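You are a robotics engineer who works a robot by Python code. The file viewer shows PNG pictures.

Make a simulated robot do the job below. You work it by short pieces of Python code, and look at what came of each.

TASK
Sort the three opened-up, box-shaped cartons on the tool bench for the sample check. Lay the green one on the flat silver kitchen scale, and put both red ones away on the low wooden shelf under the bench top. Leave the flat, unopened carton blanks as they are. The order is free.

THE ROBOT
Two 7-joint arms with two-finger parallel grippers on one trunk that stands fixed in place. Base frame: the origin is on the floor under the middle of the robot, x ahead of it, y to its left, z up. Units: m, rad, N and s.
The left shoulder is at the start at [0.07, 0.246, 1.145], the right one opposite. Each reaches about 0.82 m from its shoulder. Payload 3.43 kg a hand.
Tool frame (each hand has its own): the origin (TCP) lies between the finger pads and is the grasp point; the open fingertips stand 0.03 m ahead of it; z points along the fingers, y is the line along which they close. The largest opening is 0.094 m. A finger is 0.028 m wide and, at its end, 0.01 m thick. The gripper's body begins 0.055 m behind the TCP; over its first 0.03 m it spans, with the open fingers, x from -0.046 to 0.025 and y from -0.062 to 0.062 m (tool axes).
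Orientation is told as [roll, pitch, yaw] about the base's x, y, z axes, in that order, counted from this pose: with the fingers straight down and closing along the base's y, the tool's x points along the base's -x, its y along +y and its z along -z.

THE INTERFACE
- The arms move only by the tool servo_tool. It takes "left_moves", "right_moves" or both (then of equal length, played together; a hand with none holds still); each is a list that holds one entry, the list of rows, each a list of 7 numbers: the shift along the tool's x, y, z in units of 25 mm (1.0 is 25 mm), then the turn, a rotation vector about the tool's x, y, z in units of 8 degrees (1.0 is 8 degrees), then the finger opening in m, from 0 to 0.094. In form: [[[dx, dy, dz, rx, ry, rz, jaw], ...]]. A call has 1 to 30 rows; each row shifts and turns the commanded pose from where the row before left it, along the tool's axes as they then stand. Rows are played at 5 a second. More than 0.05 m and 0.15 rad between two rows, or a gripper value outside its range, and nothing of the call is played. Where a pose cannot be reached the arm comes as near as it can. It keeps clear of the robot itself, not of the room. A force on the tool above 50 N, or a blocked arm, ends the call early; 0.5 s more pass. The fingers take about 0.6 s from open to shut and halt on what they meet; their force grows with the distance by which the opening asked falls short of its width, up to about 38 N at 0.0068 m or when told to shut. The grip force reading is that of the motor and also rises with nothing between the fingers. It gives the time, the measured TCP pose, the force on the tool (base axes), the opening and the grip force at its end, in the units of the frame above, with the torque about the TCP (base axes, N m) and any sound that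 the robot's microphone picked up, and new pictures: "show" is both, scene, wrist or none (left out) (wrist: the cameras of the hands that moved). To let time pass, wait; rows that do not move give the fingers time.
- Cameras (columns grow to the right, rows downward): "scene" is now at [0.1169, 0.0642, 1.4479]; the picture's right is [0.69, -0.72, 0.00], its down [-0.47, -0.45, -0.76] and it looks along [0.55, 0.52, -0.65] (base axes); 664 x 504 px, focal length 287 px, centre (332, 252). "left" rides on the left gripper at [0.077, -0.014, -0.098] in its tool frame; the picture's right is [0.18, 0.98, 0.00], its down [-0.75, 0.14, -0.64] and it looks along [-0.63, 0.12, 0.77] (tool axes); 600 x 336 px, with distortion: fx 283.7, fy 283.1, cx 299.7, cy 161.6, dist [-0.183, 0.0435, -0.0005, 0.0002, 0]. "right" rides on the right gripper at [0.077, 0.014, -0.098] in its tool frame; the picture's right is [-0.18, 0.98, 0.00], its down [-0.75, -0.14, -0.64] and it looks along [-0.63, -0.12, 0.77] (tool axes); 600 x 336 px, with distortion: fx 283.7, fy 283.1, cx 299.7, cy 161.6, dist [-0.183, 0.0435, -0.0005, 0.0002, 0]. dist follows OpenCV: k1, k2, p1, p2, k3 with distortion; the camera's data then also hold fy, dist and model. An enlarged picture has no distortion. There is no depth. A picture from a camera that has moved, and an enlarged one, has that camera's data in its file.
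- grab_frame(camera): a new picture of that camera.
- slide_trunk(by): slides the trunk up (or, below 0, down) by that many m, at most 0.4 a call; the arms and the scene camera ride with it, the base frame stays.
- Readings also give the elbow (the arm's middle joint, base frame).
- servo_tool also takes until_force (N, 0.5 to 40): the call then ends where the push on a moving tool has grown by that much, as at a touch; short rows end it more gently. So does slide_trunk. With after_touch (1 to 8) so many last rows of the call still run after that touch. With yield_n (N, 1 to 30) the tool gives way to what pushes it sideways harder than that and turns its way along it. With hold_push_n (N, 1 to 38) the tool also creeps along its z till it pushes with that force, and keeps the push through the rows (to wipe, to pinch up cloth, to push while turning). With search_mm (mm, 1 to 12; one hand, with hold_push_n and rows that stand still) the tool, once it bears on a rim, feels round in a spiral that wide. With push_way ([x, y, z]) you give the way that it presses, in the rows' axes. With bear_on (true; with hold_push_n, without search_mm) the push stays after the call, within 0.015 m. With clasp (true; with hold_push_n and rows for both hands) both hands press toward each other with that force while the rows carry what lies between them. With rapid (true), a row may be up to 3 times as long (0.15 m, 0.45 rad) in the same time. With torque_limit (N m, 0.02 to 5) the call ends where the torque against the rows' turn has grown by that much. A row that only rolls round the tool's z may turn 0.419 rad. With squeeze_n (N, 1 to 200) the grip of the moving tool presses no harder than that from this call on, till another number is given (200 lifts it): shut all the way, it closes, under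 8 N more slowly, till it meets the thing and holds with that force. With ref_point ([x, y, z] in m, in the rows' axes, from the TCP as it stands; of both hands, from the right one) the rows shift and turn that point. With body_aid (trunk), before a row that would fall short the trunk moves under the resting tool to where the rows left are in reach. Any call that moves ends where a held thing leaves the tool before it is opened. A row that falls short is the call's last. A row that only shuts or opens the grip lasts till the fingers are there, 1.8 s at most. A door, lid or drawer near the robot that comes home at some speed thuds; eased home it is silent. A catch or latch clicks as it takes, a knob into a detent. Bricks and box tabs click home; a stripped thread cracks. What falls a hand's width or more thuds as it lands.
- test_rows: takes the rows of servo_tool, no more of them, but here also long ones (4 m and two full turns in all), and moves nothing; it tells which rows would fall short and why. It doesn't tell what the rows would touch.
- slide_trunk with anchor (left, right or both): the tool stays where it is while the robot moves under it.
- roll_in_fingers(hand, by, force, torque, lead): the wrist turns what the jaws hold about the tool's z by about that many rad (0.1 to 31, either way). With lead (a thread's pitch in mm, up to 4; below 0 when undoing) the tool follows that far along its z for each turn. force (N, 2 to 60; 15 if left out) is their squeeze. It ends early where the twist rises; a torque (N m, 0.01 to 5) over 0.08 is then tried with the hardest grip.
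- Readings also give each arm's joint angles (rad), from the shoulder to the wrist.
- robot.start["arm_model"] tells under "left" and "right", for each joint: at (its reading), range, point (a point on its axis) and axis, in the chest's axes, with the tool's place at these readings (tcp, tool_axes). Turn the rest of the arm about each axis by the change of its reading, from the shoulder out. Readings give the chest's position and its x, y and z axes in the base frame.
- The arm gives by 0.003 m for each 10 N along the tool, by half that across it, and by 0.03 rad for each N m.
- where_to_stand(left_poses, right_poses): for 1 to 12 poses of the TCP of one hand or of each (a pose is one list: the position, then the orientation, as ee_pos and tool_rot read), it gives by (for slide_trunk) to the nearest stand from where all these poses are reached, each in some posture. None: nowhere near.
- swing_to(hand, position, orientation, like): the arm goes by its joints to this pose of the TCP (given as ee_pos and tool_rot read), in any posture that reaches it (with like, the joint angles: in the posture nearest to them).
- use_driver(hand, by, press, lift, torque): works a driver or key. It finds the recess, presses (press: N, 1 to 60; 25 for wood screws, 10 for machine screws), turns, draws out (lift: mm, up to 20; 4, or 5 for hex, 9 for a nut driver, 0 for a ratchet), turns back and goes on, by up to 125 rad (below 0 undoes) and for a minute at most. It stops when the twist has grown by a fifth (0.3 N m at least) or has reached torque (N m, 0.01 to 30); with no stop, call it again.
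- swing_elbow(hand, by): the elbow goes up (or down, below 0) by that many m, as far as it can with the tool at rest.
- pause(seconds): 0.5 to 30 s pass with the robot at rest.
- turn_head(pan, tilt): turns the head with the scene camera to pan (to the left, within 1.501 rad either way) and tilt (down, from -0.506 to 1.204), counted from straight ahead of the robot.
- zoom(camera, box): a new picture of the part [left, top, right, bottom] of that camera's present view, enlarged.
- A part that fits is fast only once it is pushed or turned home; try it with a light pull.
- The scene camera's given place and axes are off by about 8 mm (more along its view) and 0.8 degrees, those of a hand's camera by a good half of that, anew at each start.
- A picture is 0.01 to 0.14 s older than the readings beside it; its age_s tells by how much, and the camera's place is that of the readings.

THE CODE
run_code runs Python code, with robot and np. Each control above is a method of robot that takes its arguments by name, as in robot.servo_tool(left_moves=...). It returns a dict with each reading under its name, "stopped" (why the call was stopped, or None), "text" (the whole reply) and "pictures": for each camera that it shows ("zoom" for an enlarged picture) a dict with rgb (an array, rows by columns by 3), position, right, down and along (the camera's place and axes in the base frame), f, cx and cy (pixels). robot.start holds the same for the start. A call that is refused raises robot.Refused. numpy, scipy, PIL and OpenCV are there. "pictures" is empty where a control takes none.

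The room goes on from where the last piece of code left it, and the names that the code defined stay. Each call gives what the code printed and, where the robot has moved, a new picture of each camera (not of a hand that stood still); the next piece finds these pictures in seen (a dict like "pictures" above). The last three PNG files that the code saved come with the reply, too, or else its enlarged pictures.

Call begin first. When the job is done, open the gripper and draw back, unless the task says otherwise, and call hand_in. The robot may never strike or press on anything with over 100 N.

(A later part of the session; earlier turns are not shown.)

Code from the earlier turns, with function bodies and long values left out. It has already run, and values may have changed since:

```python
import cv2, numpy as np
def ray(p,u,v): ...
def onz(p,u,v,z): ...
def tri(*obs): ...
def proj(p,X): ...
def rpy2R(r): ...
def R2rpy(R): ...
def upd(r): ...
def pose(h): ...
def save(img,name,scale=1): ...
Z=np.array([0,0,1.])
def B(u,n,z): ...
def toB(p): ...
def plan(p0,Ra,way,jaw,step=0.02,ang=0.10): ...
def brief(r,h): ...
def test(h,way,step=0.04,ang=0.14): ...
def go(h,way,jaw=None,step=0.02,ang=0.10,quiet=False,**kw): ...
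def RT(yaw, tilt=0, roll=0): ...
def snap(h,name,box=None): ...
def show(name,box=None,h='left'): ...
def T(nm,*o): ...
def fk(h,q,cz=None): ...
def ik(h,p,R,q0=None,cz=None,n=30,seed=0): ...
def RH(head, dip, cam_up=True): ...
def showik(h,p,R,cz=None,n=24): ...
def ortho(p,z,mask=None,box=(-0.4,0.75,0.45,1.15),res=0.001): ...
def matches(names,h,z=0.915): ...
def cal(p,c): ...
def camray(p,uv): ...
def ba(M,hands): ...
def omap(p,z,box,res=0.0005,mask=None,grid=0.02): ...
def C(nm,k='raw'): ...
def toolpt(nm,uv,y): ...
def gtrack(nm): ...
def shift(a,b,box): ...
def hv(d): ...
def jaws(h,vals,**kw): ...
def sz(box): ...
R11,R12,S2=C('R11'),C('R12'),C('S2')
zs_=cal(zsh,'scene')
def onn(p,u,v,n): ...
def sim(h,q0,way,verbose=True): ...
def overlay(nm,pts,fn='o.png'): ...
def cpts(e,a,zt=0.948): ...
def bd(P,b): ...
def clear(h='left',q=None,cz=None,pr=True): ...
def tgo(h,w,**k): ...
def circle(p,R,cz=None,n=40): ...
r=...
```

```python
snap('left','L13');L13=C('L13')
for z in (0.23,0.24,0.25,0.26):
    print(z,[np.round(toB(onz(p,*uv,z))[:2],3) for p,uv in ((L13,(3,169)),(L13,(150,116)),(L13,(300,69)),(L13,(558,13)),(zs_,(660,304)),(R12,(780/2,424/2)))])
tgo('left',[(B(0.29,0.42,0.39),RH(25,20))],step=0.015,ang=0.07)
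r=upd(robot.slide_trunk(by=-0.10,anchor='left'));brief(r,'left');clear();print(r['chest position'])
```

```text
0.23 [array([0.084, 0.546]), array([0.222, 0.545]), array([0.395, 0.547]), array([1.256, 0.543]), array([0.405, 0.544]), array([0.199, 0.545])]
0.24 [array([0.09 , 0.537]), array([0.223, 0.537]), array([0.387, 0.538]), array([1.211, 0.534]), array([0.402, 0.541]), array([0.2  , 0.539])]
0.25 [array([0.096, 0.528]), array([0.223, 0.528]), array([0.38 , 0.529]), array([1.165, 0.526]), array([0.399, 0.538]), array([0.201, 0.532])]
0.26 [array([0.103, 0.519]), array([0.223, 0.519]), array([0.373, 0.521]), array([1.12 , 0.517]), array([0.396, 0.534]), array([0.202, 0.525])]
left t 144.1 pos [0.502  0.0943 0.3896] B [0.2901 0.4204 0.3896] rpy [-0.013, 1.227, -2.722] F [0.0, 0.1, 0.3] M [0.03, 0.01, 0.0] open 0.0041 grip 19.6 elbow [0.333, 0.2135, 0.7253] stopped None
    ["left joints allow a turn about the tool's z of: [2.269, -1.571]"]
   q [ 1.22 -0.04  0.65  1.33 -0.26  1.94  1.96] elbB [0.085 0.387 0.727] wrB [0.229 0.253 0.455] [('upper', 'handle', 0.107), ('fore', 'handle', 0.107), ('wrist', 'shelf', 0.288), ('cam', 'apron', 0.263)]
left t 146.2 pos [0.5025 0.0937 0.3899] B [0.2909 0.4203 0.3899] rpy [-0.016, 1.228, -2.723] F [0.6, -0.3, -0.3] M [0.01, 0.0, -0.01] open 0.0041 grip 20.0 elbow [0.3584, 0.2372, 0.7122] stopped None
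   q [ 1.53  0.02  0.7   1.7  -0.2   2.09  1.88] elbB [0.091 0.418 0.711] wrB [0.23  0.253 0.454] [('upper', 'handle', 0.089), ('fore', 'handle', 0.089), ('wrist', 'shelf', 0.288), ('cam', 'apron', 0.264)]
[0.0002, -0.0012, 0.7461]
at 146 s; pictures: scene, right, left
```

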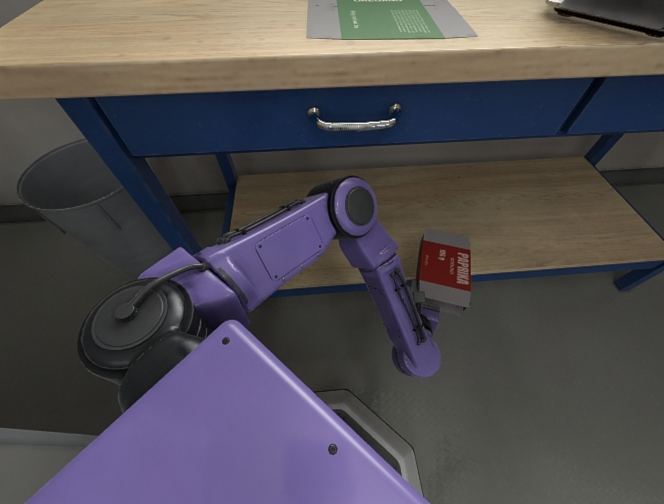

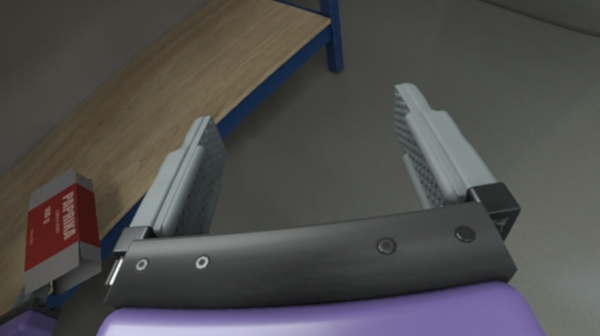

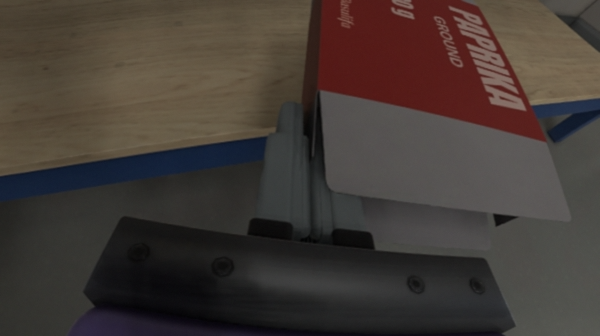

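```python
for w in [(B(0.29,0.46,0.33),RH(33,20)),(B(0.29,0.54,0.315),RH(42,20)),(B(0.29,0.625,0.305),RH(45,20))]:
    r=tgo('left',[w],step=0.012,ang=0.06)
    if r is None or r['stopped'] or clear(pr=False)<0.085: break
```

```text
left t 147.9 pos [0.532  0.1222 0.3311] B [0.2917 0.4614 0.3311] rpy [0.021, 1.22, -2.541] F [0.4, 0.7, 0.5] M [0.01, 0.05, 0.0] open 0.0041 grip 20.7 elbow [0.3465, 0.2372, 0.6546] stopped None
    ["left joints allow a turn about the tool's z of: [5.411, -1.745]"]
   q [ 1.33  0.03  0.72  1.39 -0.17  1.98  1.91] elbB [0.081 0.41  0.655] wrB [0.255 0.286 0.396] [('upper', 'apron', 0.123), ('fore', 'apron', 0.123), ('wrist', 'shelf', 0.225), ('cam', 'shelf', 0.237)]
left t 149.7 pos [0.5839 0.179  0.3143] B [0.2886 0.5382 0.3143] rpy [-0.012, 1.221, -2.423] F [0.3, -0.1, -0.6] M [0.03, 0.02, 0.01] open 0.0041 grip 19.8 elbow [0.337, 0.2483, 0.6327] stopped None
    ["left joints allow a turn about the tool's z of: [5.411, -1.571]"]
   q [ 1.24  0.09  0.79  1.12 -0.09  1.83  1.89] elbB [0.065 0.415 0.633] wrB [0.279 0.36  0.38 ] [('upper', 'apron', 0.129), ('fore', 'apron', 0.129), ('wrist', 'shelf', 0.156), ('cam', 'shelf', 0.187)]
left t 151.7 pos [0.6462 0.2412 0.3045] B [0.289  0.6263 0.3045] rpy [-0.011, 1.222, -2.37] F [-0.5, 0.2, 0.1] M [0.0, 0.01, 0.02] open 0.0041 grip 19.8 elbow [0.3249, 0.2526, 0.6096] stopped None
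    ["left joints allow a turn about the tool's z of: [5.236, -1.222]"]
   q [ 1.14  0.1   0.89  0.77 -0.02  1.53  1.88] elbB [0.055 0.407 0.607] wrB [0.29  0.447 0.37 ] [('upper', 'apron', 0.15), ('fore', 'apron', 0.15), ('wrist', 'shelf', 0.104), ('cam', 'shelf', 0.166)]
at 152 s; pictures: scene, left
```

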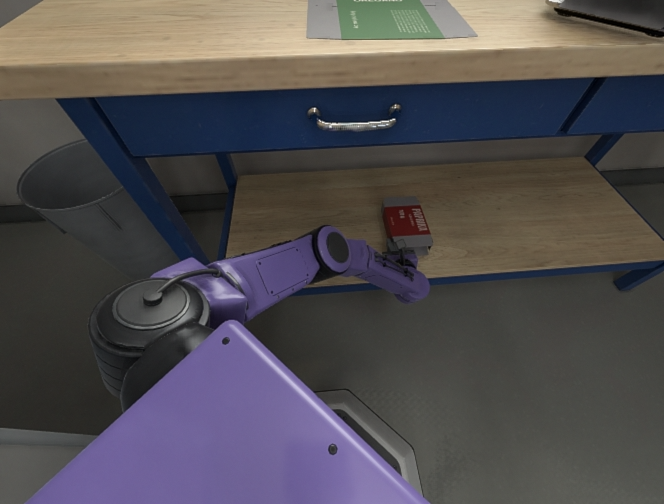

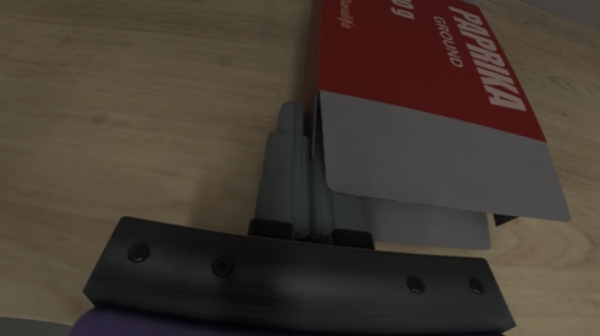

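```python
r=upd(robot.slide_trunk(by=-0.022));brief(r,'left')
RSh=RH(45,20)
r=tgo('left',[(B(0.29,0.625,0.255),RSh)],step=0.0015,until_force=2)
r=upd(robot.pause(seconds=0.8));brief(r,'left')
z=sz([350,180,470,290]);save(z['rgb'],'a.png',1.3)
```

```text
left t 152.7 pos [0.6472 0.24   0.2832] B [0.2906 0.6261 0.2832] rpy [-0.011, 1.222, -2.371] F [0.4, 0.6, -0.4] M [0.01, 0.04, 0.01] open 0.0041 grip 20.1 elbow [0.3263, 0.252, 0.5857] stopped None
left t 155.0 pos [0.6476 0.2396 0.2728] B [0.2912 0.6261 0.2728] rpy [-0.002, 1.222, -2.36] F [0.7, 0.1, 1.3] M [0.05, -0.01, 0.02] open 0.0041 grip 19.9 elbow [0.3197, 0.2422, 0.5752] stopped stopped in row 9 (left hand): the force on the tool changed by as much as was asked; the commanded pose now lies on the row's line, as far along as the tool got
    ["left joints allow a turn about the tool's z of: [5.236, -1.222]", "stopped in row 9 (left hand): the force on the tool changed by as much as was asked; the commanded pose now lies on the row's line, as far along as the tool got"]
   pos err [ 0.0016 -0.      0.0178]
   q [ 1.09  0.07  0.9   0.69 -0.03  1.49  1.9 ] elbB [0.055 0.396 0.575] wrB [0.288 0.446 0.338] [('upper', 'apron', 0.18), ('fore', 'shelf', 0.129), ('wrist', 'shelf', 0.073), ('cam', 'shelf', 0.134)]
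left t 155.8 pos [0.6476 0.2396 0.2728] B [0.2912 0.6261 0.2728] rpy [-0.002, 1.222, -2.36] F [0.6, 0.0, 0.7] M [0.0, -0.07, 0.02] open 0.0041 grip 19.9 elbow [0.3197, 0.2422, 0.5752] stopped None
at 156 s; pictures: scene, right, left, a.png
```

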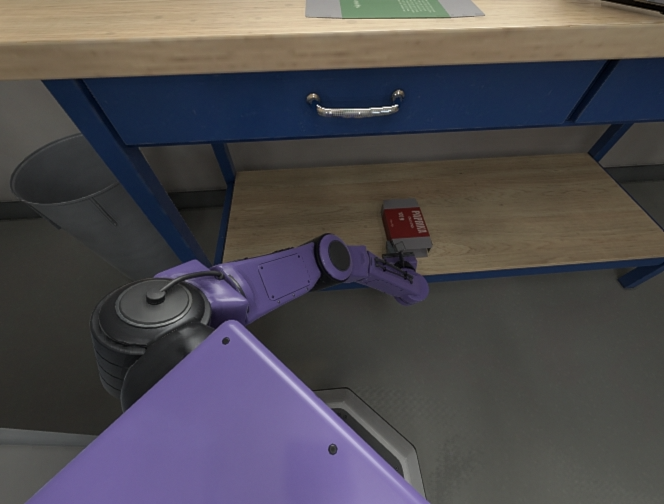

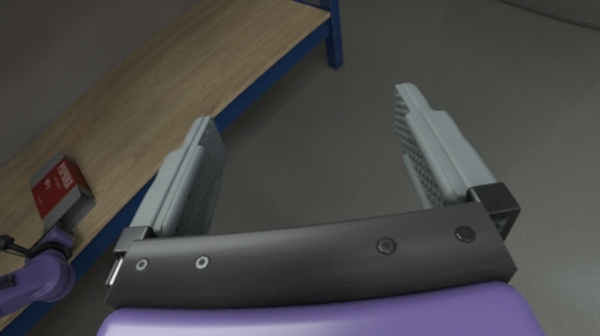

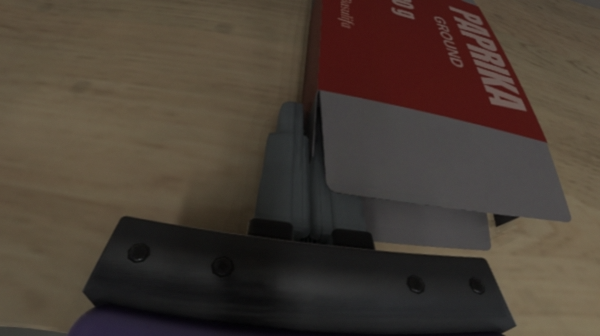

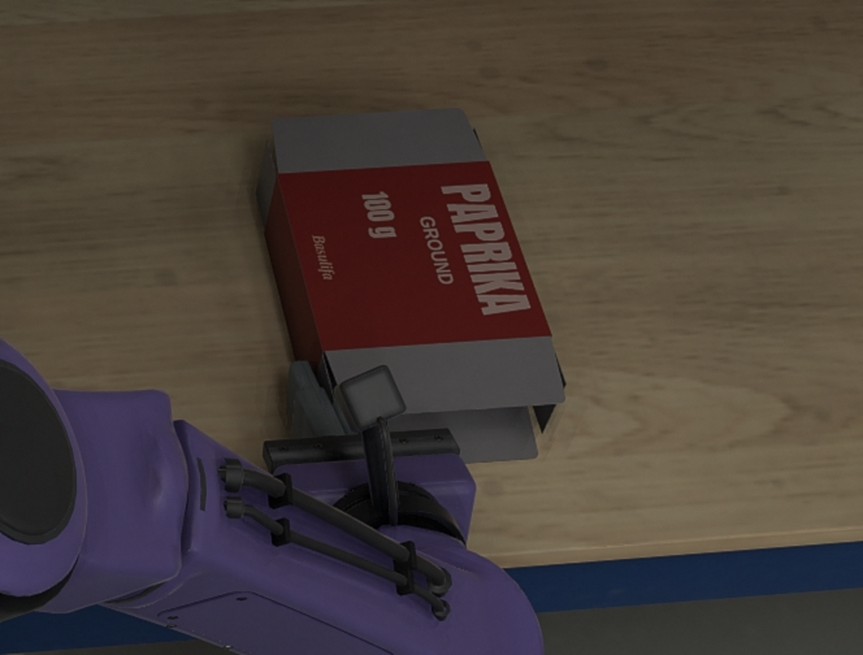

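```python
p,R=pose('left')
r=go('left',[(p-Z*0.004,R)],step=0.001,until_force=3)
r=upd(robot.pause(seconds=0.8));brief(r,'left')
```

```text
left t 157.0 pos [0.6477 0.2397 0.2728] B [0.2912 0.6263 0.2728] rpy [-0.002, 1.222, -2.36] F [0.4, 0.8, 0.7] M [-0.03, 0.0, 0.0] open 0.0041 grip 19.2 elbow [0.3197, 0.2422, 0.5752] stopped stopped in row 3 (left hand): the force on the tool changed by as much as was asked; the commanded pose now lies on the row's line, as far along as the tool got
    ["left joints allow a turn about the tool's z of: [5.236, -1.222]", "stopped in row 3 (left hand): the force on the tool changed by as much as was asked; the commanded pose now lies on the row's line, as far along as the tool got"]
   pos err [0.0001 0.0001 0.004 ]
left t 157.8 pos [0.6477 0.2396 0.2728] B [0.2912 0.6262 0.2728] rpy [-0.002, 1.222, -2.36] F [0.3, 0.6, 1.8] M [0.0, 0.02, 0.0] open 0.0041 grip 19.7 elbow [0.3197, 0.2422, 0.5752] stopped None
at 158 s; pictures: scene
```

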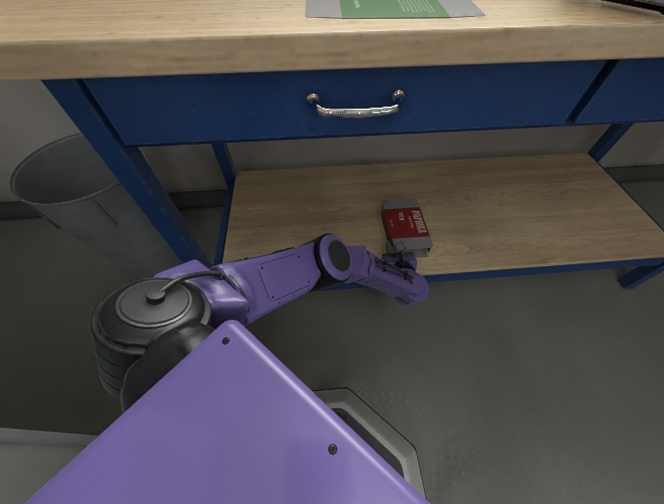

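```python
bxH=[350,180,470,290]
a=sz(bxH)
jaws('left',[0.008,0.012,0.017,0.023,0.03,0.03])
b=sz(bxH);print(shift(a,b,(260,135,410,245)))
p,R=pose('left');sd=hv(45)
go('left',[(p-sd*0.008+Z*0.0005,RSh),(p-sd*0.02+Z*0.002,RSh)],step=0.003)
c_=sz(bxH);sh=shift(b,c_,(260,135,410,245));print(sh)
if abs(sh[0])+abs(sh[1])<6:
    go('left',[(p-sd*0.04+Z*0.005,RSh),(p-sd*0.085+Z*0.012,RSh)],step=0.006);clear()
    d=sz(bxH);print(shift(b,d,(260,135,410,245)));save(d['rgb'],'a.png',1.3)
```

```text
left t 159.5 pos [0.6463 0.2399 0.2739] B [0.29   0.6254 0.2739] rpy [-0.004, 1.222, -2.362] F [-0.2, -0.5, -0.6] M [0.0, -0.02, 0.01] open 0.0303 grip 0.0 elbow [0.3182, 0.2409, 0.575] stopped None
    ["left joints allow a turn about the tool's z of: [5.236, -1.222]"]
(0, 0, 1.0)
left t 161.5 pos [0.6326 0.227  0.2756] B [0.2894 0.6066 0.2756] rpy [-0.004, 1.222, -2.362] F [0.3, 1.1, 0.1] M [0.03, 0.01, -0.02] open 0.0303 grip 0.1 elbow [0.3211, 0.2438, 0.5835] stopped None
    ["left joints allow a turn about the tool's z of: [5.236, -1.222]"]
(0, 0, 1.0)
left t 164.4 pos [0.5864 0.1789 0.2857] B [0.2904 0.5399 0.2857] rpy [0.024, 1.22, -2.328] F [0.4, -0.3, -0.3] M [-0.02, -0.04, 0.01] open 0.0303 grip 0.0 elbow [0.3311, 0.2337, 0.5993] stopped None
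    ["left joints allow a turn about the tool's z of: [5.236, -1.396]"]
   q [ 1.19  0.04  0.82  1.02 -0.06  1.83  1.89] elbB [0.068 0.402 0.599] wrB [0.29  0.36  0.351] [('upper', 'apron', 0.159), ('fore', 'apron', 0.159), ('wrist', 'shelf', 0.137), ('cam', 'shelf', 0.159)]
(0, 0, 1.0)
at 164 s; pictures: scene, left, a.png
```

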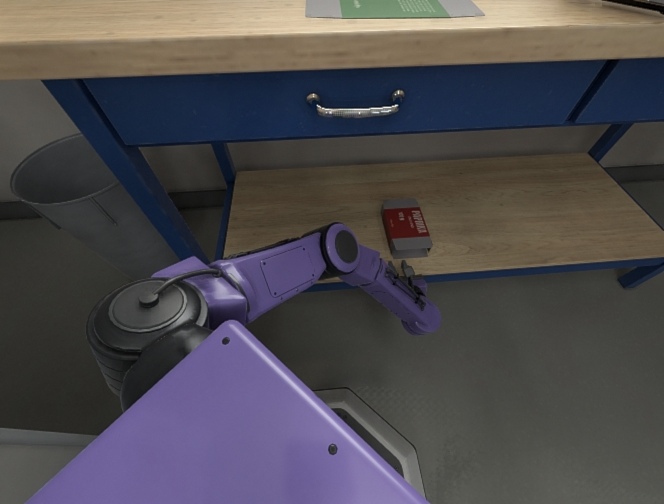

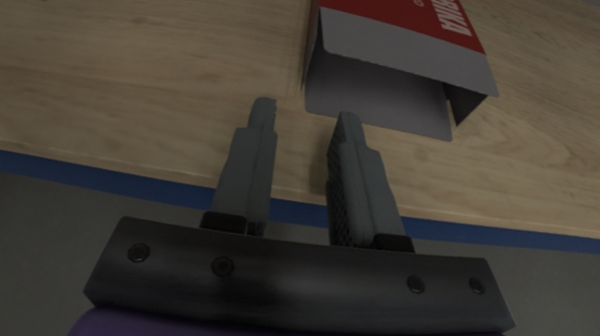

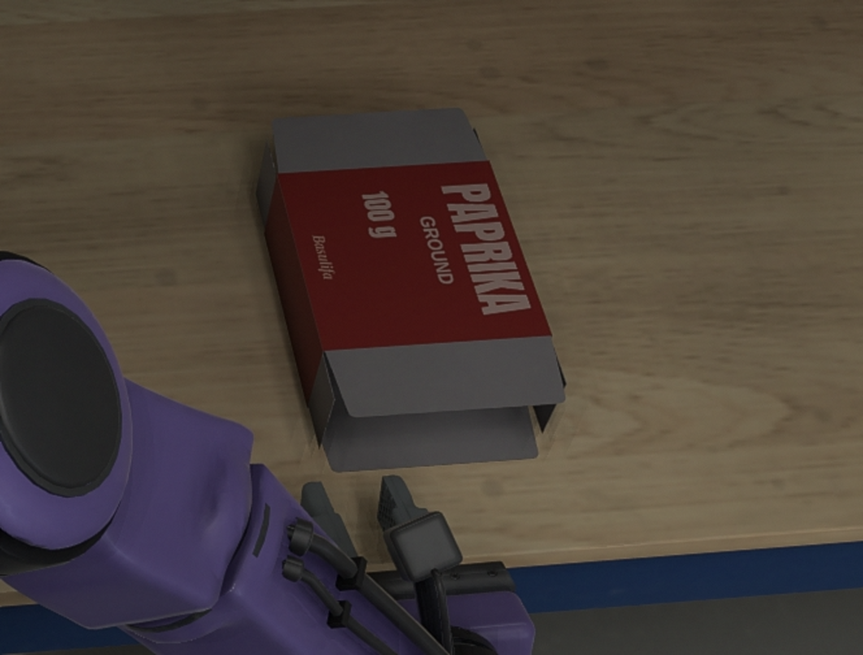

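```python
tgo('left',[(B(0.29,0.46,0.32),RH(33,20)),(B(0.28,0.39,0.34),RH(10,20))],step=0.02,ang=0.09)
r=upd(robot.slide_trunk(by=0.125,anchor='left'));brief(r,'left');clear();print(r['chest position'])
```

```text
left t 166.9 pos [0.4726 0.0786 0.3388] B [0.2803 0.3886 0.3388] rpy [-0.008, 1.219, -2.978] F [-0.3, -0.3, 0.3] M [-0.01, -0.01, -0.05] open 0.0303 grip 0.0 elbow [0.357, 0.2394, 0.6779] stopped None
    ["left joints allow a turn about the tool's z of: [5.411, -1.745]"]
   q [ 1.49  0.02  0.59  1.78 -0.38  1.99  1.96] elbB [0.088 0.417 0.678] wrB [0.176 0.243 0.405] [('upper', 'apron', 0.11), ('fore', 'apron', 0.11), ('wrist', 'shelf', 0.275), ('cam', 'shelf', 0.283)]
left t 169.3 pos [0.4726 0.0787 0.3384] B [0.2802 0.3886 0.3384] rpy [-0.009, 1.22, -2.975] F [1.1, 0.6, -0.6] M [0.0, 0.01, 0.0] open 0.0303 grip 0.0 elbow [0.3124, 0.2123, 0.694] stopped None
   q [ 1.09 -0.06  0.54  1.27 -0.43  1.8   2.08] elbB [0.072 0.374 0.696] wrB [0.177 0.244 0.405] [('upper', 'handle', 0.134), ('fore', 'handle', 0.134), ('wrist', 'shelf', 0.273), ('cam', 'shelf', 0.283)]
[0.0006, 0.0005, 0.8508]
at 169 s; pictures: scene, right, left
```

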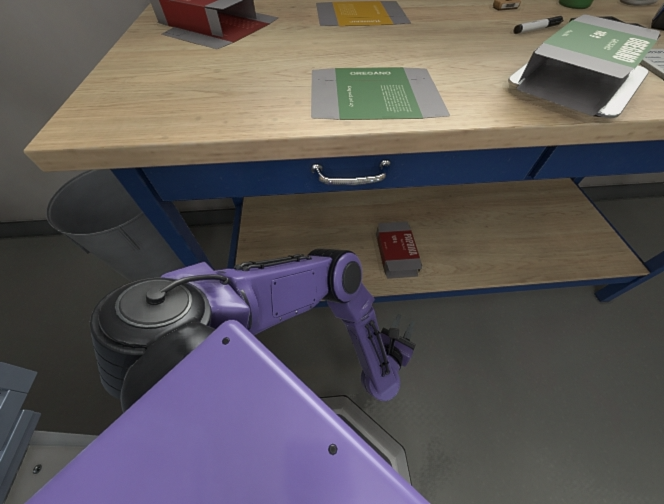

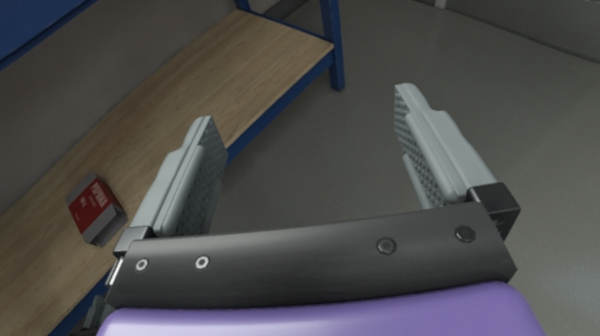

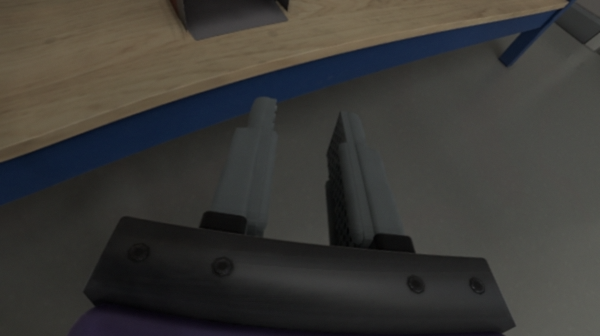

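```python
r=upd(robot.slide_trunk(by=0.095));clear()
tgo('left',[(B(0.25,0.29,0.43),RH(-18,20))],step=0.025,ang=0.1)
assert clear(pr=False)>0.11
r=upd(robot.slide_trunk(by=0.20));brief(r,'left');clear();print(r['chest position'])
assert not r['stopped']
tgo('left',[(B(0.26,0.31,0.72),RH(-22,20)),(B(0.27,0.33,0.82),RH(-25,20))],step=0.025)
tgo('left',[(B(0.29,0.34,0.92),RH(-25,20)),(B(0.31,0.36,1.04),RH(-22,20))],step=0.025)
r=upd(robot.turn_head(pan=0.764,tilt=0.8))
```

```text
q [ 1.1  -0.06  0.54  1.28 -0.43  1.8   2.08] elbB [0.073 0.376 0.791] wrB [0.178 0.245 0.5  ] [('upper', 'handle', 0.109), ('fore', 'handle', 0.109), ('wrist', 'apron', 0.319), ('cam', 'apron', 0.247)]
left t 172.5 pos [0.3805 0.0324 0.4319] B [0.2474 0.2909 0.4319] rpy [0.0, 1.224, 2.831] F [-0.1, 0.2, 0.2] M [0.0, 0.04, 0.01] open 0.0303 grip 0.0 elbow [0.3166, 0.1916, 0.7926] stopped None
    ["left joints allow a turn about the tool's z of: [0.873, -1.222]"]
   pos err [-0.0012  0.0025  0.0019]
   q [ 1.12 -0.14  0.32  1.51 -0.76  1.87  2.11] elbB [0.086 0.361 0.795] wrB [0.089 0.209 0.495] [('upper', 'handle', 0.124), ('fore', 'handle', 0.124), ('wrist', 'apron', 0.366), ('cam', 'apron', 0.311)]
left t 175.6 pos [0.3794 0.0301 0.6289] B [0.2482 0.2885 0.6289] rpy [0.0, 1.223, 2.833] F [-0.2, 0.0, 1.1] M [0.03, -0.01, 0.02] open 0.0303 grip 0.1 elbow [0.3148, 0.1931, 0.9922] stopped None
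   q [ 1.12 -0.15  0.31  1.5  -0.75  1.87  2.11] elbB [0.088 0.36  0.995] wrB [0.09  0.209 0.695] [('upper', 'top', 0.16), ('fore', 'top', 0.157), ('wrist', 'handle', 0.265), ('cam', 'handle', 0.227)]
[0.0013, 0.0005, 1.1436]
left t 177.9 pos [0.4233 0.0443 0.8202] B [0.2694 0.3295 0.8202] rpy [0.004, 1.224, 2.701] F [-0.7, -0.3, -0.1] M [0.02, 0.0, -0.03] open 0.0303 grip 0.0 elbow [0.3587, 0.2457, 1.1809] stopped None
    ["left joints allow a turn about the tool's z of: [1.047, -2.618]"]
   q [ 1.79  0.04  0.42  2.17 -0.72  1.74  2.1 ] elbB [0.083 0.425 1.182] wrB [0.101 0.269 0.885] [('upper', 'machine', 0.257), ('fore', 'top', 0.187), ('wrist', 'top', 0.195), ('cam', 'top', 0.182)]
left t 180.4 pos [0.4723 0.0368 1.0424] B [0.3095 0.3587 1.0424] rpy [-0.003, 1.216, 2.757] F [-0.2, -0.1, 0.6] M [-0.01, -0.06, 0.03] open 0.0303 grip 0.1 elbow [0.2627, 0.3349, 1.345] stopped None
    ["left joints allow a turn about the tool's z of: [1.745, -3.142]"]
   q [ 2.46  0.38  0.7   2.42 -0.01  1.17  2.02] elbB [-0.051  0.421  1.346] wrB [0.146 0.289 1.108] [('upper', 'machine', 0.257), ('fore', 'top', 0.289), ('wrist', 'top', 0.254), ('cam', 'top', 0.295)]
at 181 s; pictures: scene, right, left
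```

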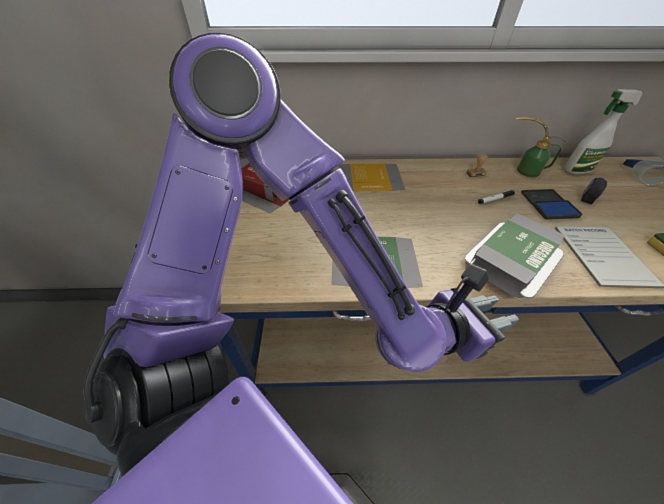

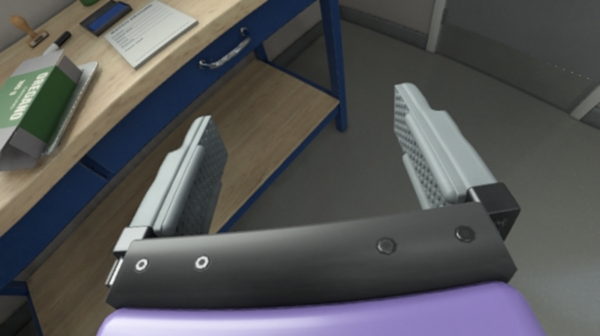

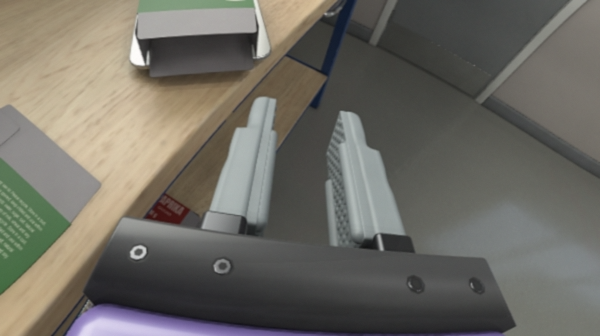

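```python
L6=C('L6');L7=C('L7');L5=C('L5')
n1=T('B near',(L6,544/2-.5,229/2-.5),(L7,972/2-.5,357/2-.5),(L5,705/2-.5,148/2-.5))
f1=T('B far',(L6,577/2-.5,45/2-.5),(L7,997/2-.5,201/2-.5),(L5,694/2-.5,35/2-.5))
n1=onz(L6,544/2-.5,229/2-.5,0.948);f1=onz(L6,577/2-.5,45/2-.5,0.948)
hB=np.degrees(np.arctan2(*(f1-n1)[[1,0]]));print(toB(n1),toB(f1),hB)
eB=n1*[1,1,0];aB=hv(hB);RB=RH(hB,20)
tgo('left',[(B(0.22,0.52,1.05),RH(15,20)),(B(0.08,0.66,1.05),RH(70,20)),(eB-0.11*aB+Z*1.02,RB)],step=0.025,ang=0.1,jaw=0.034)
snap('left','L14');overlay('L14',cpts(eB,aB),'a.png')
```

```text
B near [-0.1452  0.884   0.9509] [0.0003 0.0006 0.0004]
B far [-0.2549  0.9527  0.9509] [0.0012 0.0005 0.0012]
[-0.1474  0.8852  0.948 ] [-0.26    0.9562  0.948 ] 103.01345470927612
left t 187.4 pos [0.5414 0.6269 1.0182] B [-0.057   0.8264  1.0182] rpy [0.009, 1.218, -1.331] F [0.1, 0.0, 0.1] M [0.0, 0.01, -0.02] open 0.0343 grip 0.0 elbow [0.2896, 0.4072, 1.2475] stopped None
    ["left joints allow a turn about the tool's z of: [4.712, -2.094]"]
   pos err [-0.002   0.0017 -0.0018]
   q [2.12 0.61 0.2  1.16 0.8  1.79 1.6 ] elbB [-0.081  0.493  1.245] wrB [0.093 0.73  1.083] [('upper', 'machine', 0.256), ('fore', 'top', 0.186), ('wrist', 'top', 0.162), ('cam', 'top', 0.227)]
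at 187 s; pictures: scene, left, a.png
```

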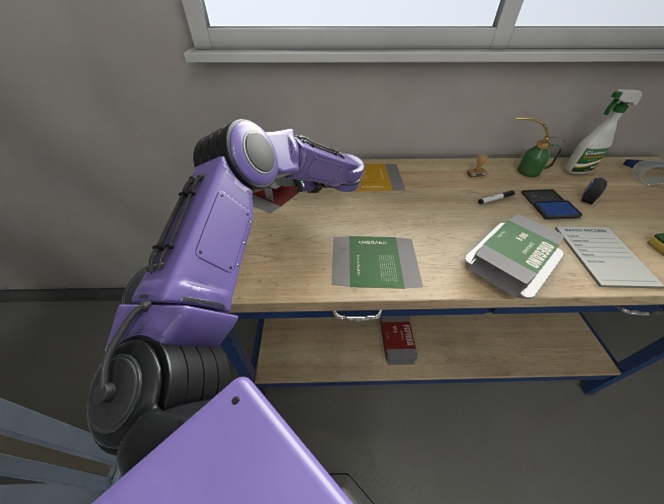

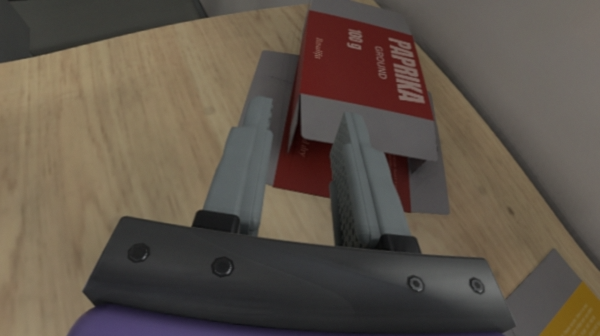

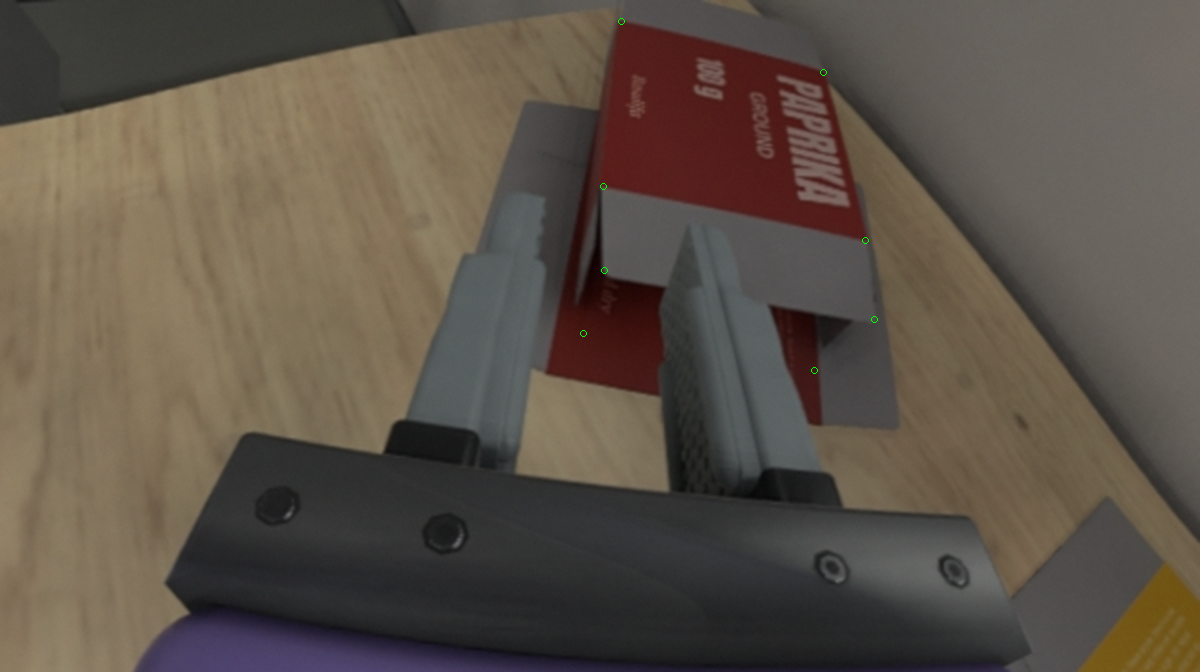

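```python
eB=B(-0.1465,0.8848,0)
tgo('left',[(eB-0.11*aB+Z*0.94,RB)],step=0.01)
snap('left','L15');overlay('L15',cpts(eB,aB,0.949),'a.png')
```

```text
left t 189.4 pos [0.5448 0.6235 0.9392] B [-0.0521  0.8263  0.9392] rpy [-0.004, 1.23, -1.343] F [0.0, -0.1, -0.1] M [0.01, 0.01, 0.01] open 0.0343 grip 0.1 elbow [0.3129, 0.4028, 1.1885] stopped None
    ["left joints allow a turn about the tool's z of: [4.712, -1.745]"]
   q [1.88 0.59 0.28 1.03 0.81 1.74 1.7 ] elbB [-0.061  0.503  1.192] wrB [0.1   0.73  1.004] [('upper', 'machine', 0.256), ('fore', 'top', 0.107), ('wrist', 'top', 0.084), ('cam', 'top', 0.149)]
at 189 s; pictures: scene, left, a.png
```

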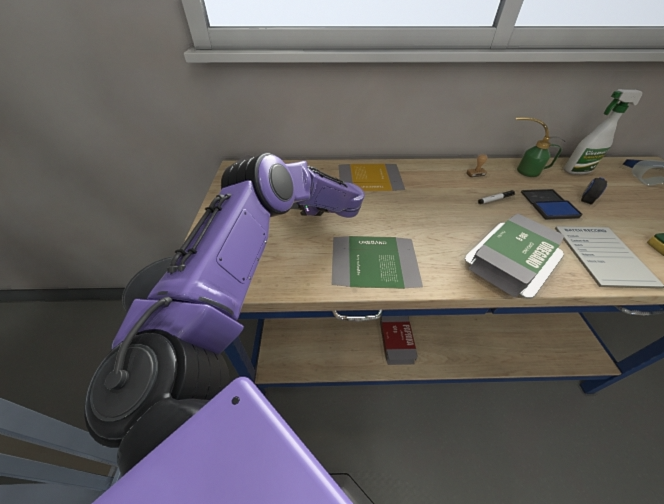

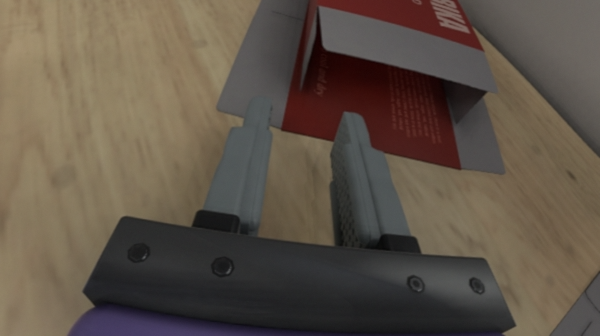

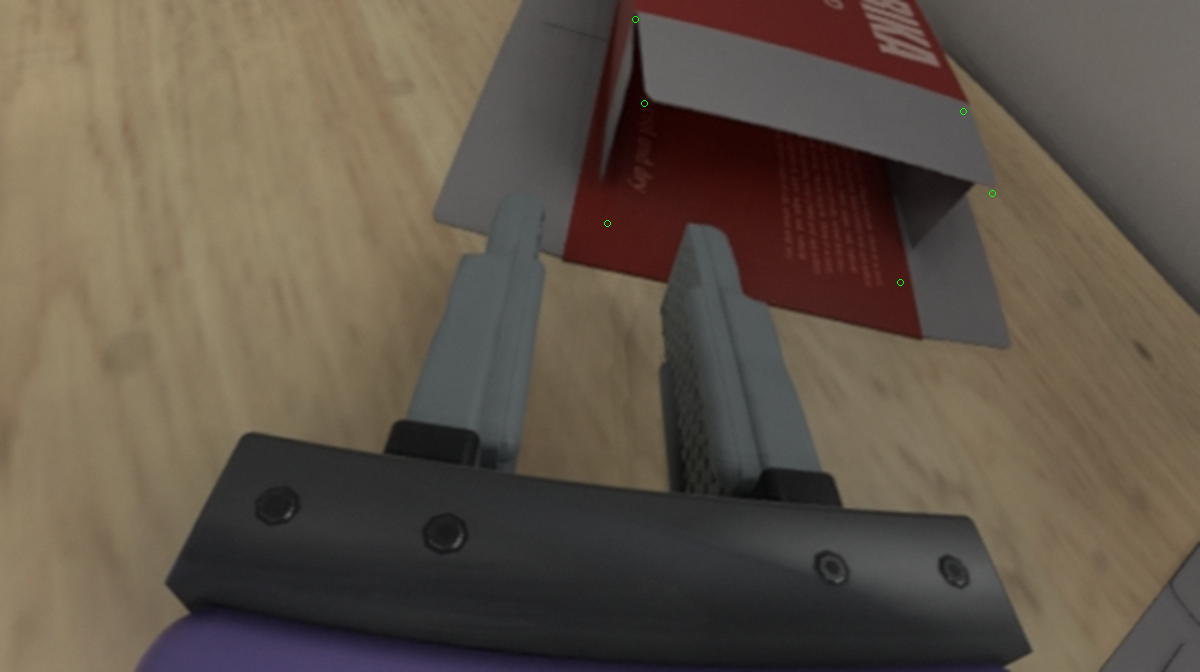

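```python
r=tgo('left',[(eB-0.085*aB+Z*0.937,RB),(eB-0.055*aB+Z*0.9325,RB)],step=0.005,until_force=3)
snap('left','L16');overlay('L16',cpts(eB,aB,0.950),'a.png')
```

```text
left t 192.4 pos [0.5308 0.6767 0.9342] B [-0.0995  0.8543  0.9342] rpy [0.008, 1.221, -1.342] F [0.3, -0.2, 0.1] M [0.01, 0.0, 0.02] open 0.0343 grip 0.1 elbow [0.3, 0.4229, 1.1806] stopped None
    ["left joints allow a turn about the tool's z of: [4.712, -1.396]"]
   q [1.85 0.69 0.28 0.96 0.79 1.62 1.7 ] elbB [-0.086  0.509  1.18 ] wrB [0.05  0.758 1.   ] [('upper', 'machine', 0.256), ('fore', 'top', 0.103), ('wrist', 'top', 0.079), ('cam', 'top', 0.144)]
at 192 s; pictures: scene, left, a.png
```

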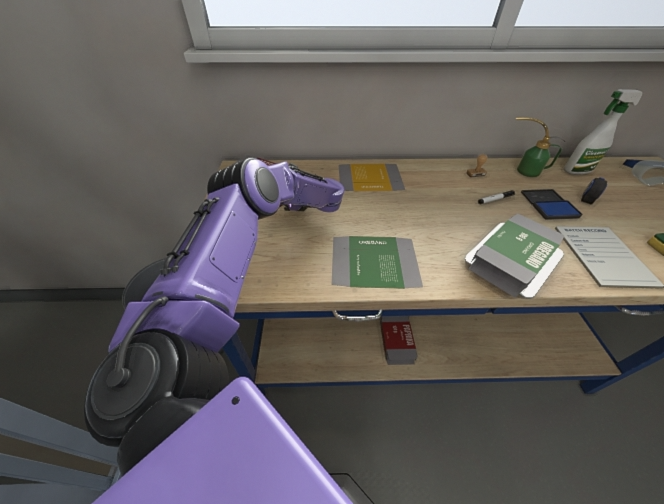

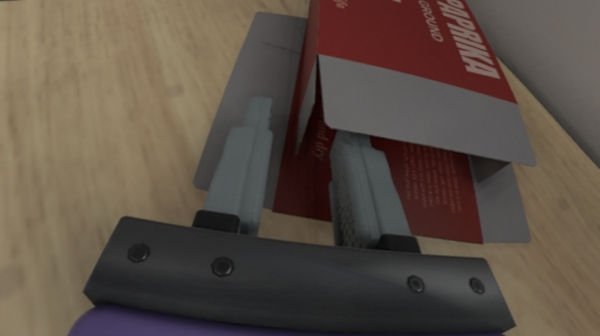

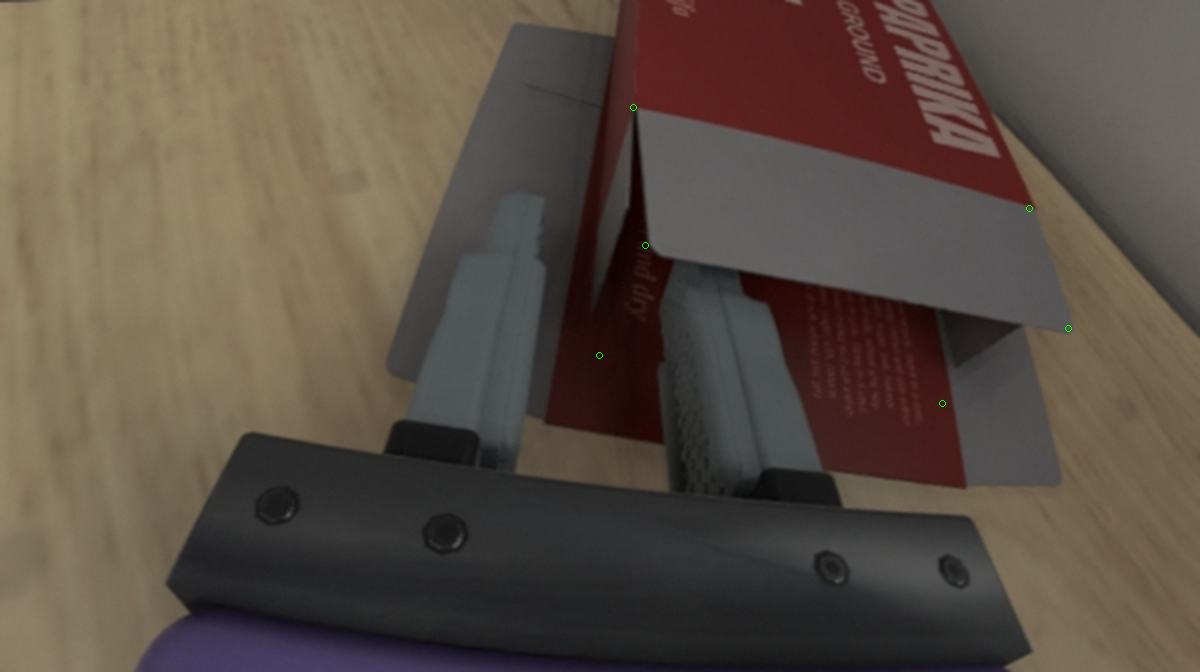

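```python
r=tgo('left',[(eB-0.04*aB+Z*0.9295,RB),(eB-0.023*aB+Z*0.9275,RB)],step=0.003,until_force=3)
L16=C('L16');blank=[onz(L16,u/2-.5,v/2-.5,0.8975) for u,v in ((514,24),(387,372),(1061,484),(966,488))];print([toB(b) for b in blank])
snap('left','L17');overlay('L17',cpts(eB,aB,0.950)+blank,'a.png')
```

```text
left t 195.3 pos [0.5263 0.709  0.9291] B [-0.1255  0.874   0.9291] rpy [0.006, 1.22, -1.334] F [0.0, -0.1, -0.9] M [0.04, 0.02, 0.0] open 0.0343 grip 0.0 elbow [0.2938, 0.4275, 1.163] stopped None
    ["left joints allow a turn about the tool's z of: [4.712, -1.396]"]
   q [1.77 0.72 0.32 0.84 0.82 1.55 1.67] elbB [-0.092  0.512  1.162] wrB [0.024 0.778 0.994] [('upper', 'machine', 0.256), ('fore', 'top', 0.097), ('wrist', 'top', 0.072), ('cam', 'top', 0.137)]
[array([-0.2632,  0.9054,  0.8975]), array([-0.1262,  0.8098,  0.8975]), array([0.0005, 0.9907, 0.8975]), array([-0.0203,  0.9511,  0.8975])]
at 195 s; pictures: scene, left, a.png
```

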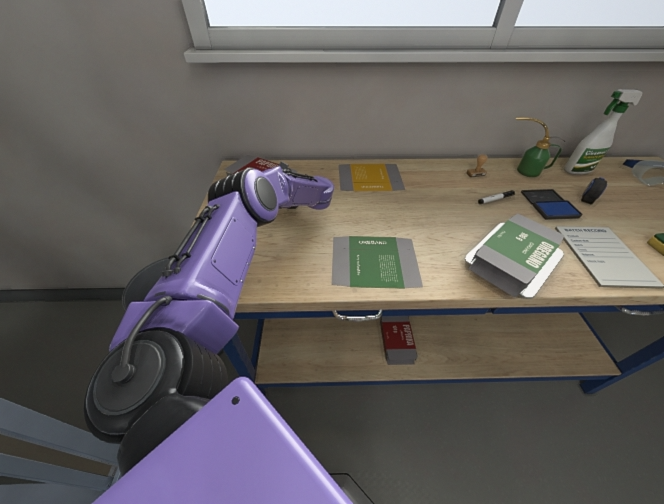

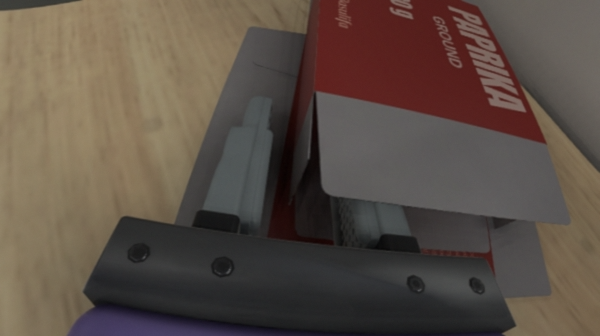

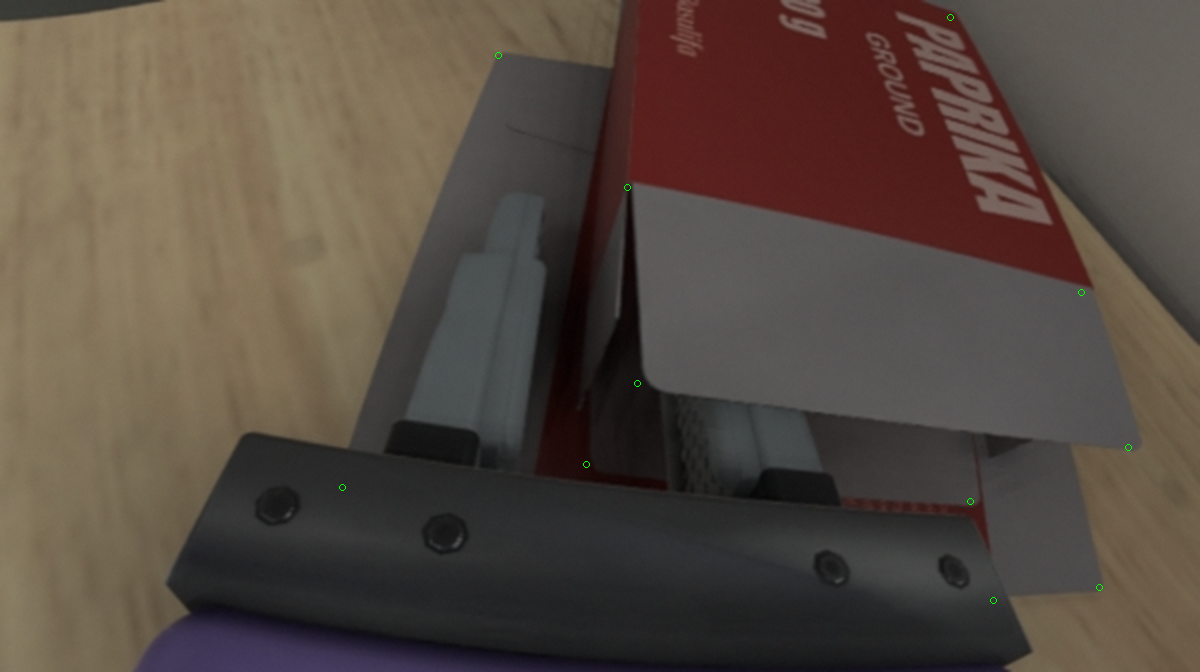

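```python
jaws('left',[0.028,0.022,0.016,0.011,0.007,0.003,0,0,0],squeeze_n=18)
snap('left','LgB');pG,RG=pose('left')
go('left',[(pG+Z*0.025,RG)],step=0.003)
snap('left','LgB2');overlay('LgB',blank,'a.png');overlay('LgB2',blank,'b.png')
```

```text
left t 198.4 pos [0.5263 0.7091 0.9287] B [-0.1256  0.8741  0.9287] rpy [0.002, 1.219, -1.342] F [0.4, 0.3, 0.3] M [-0.02, -0.03, -0.01] open 0.004 grip 20.1 elbow [0.2955, 0.4281, 1.162] stopped None
    ["left joints allow a turn about the tool's z of: [4.712, -1.396]"]
left t 200.6 pos [0.5264 0.7099 0.9527] B [-0.126   0.8747  0.9527] rpy [0.002, 1.219, -1.342] F [0.8, 0.0, 0.0] M [-0.04, 0.02, 0.02] open 0.0043 grip 19.2 elbow [0.2915, 0.4336, 1.1821] stopped None
    ["left joints allow a turn about the tool's z of: [4.712, -1.396]"]
at 201 s; pictures: scene, left, a.png, b.png
```

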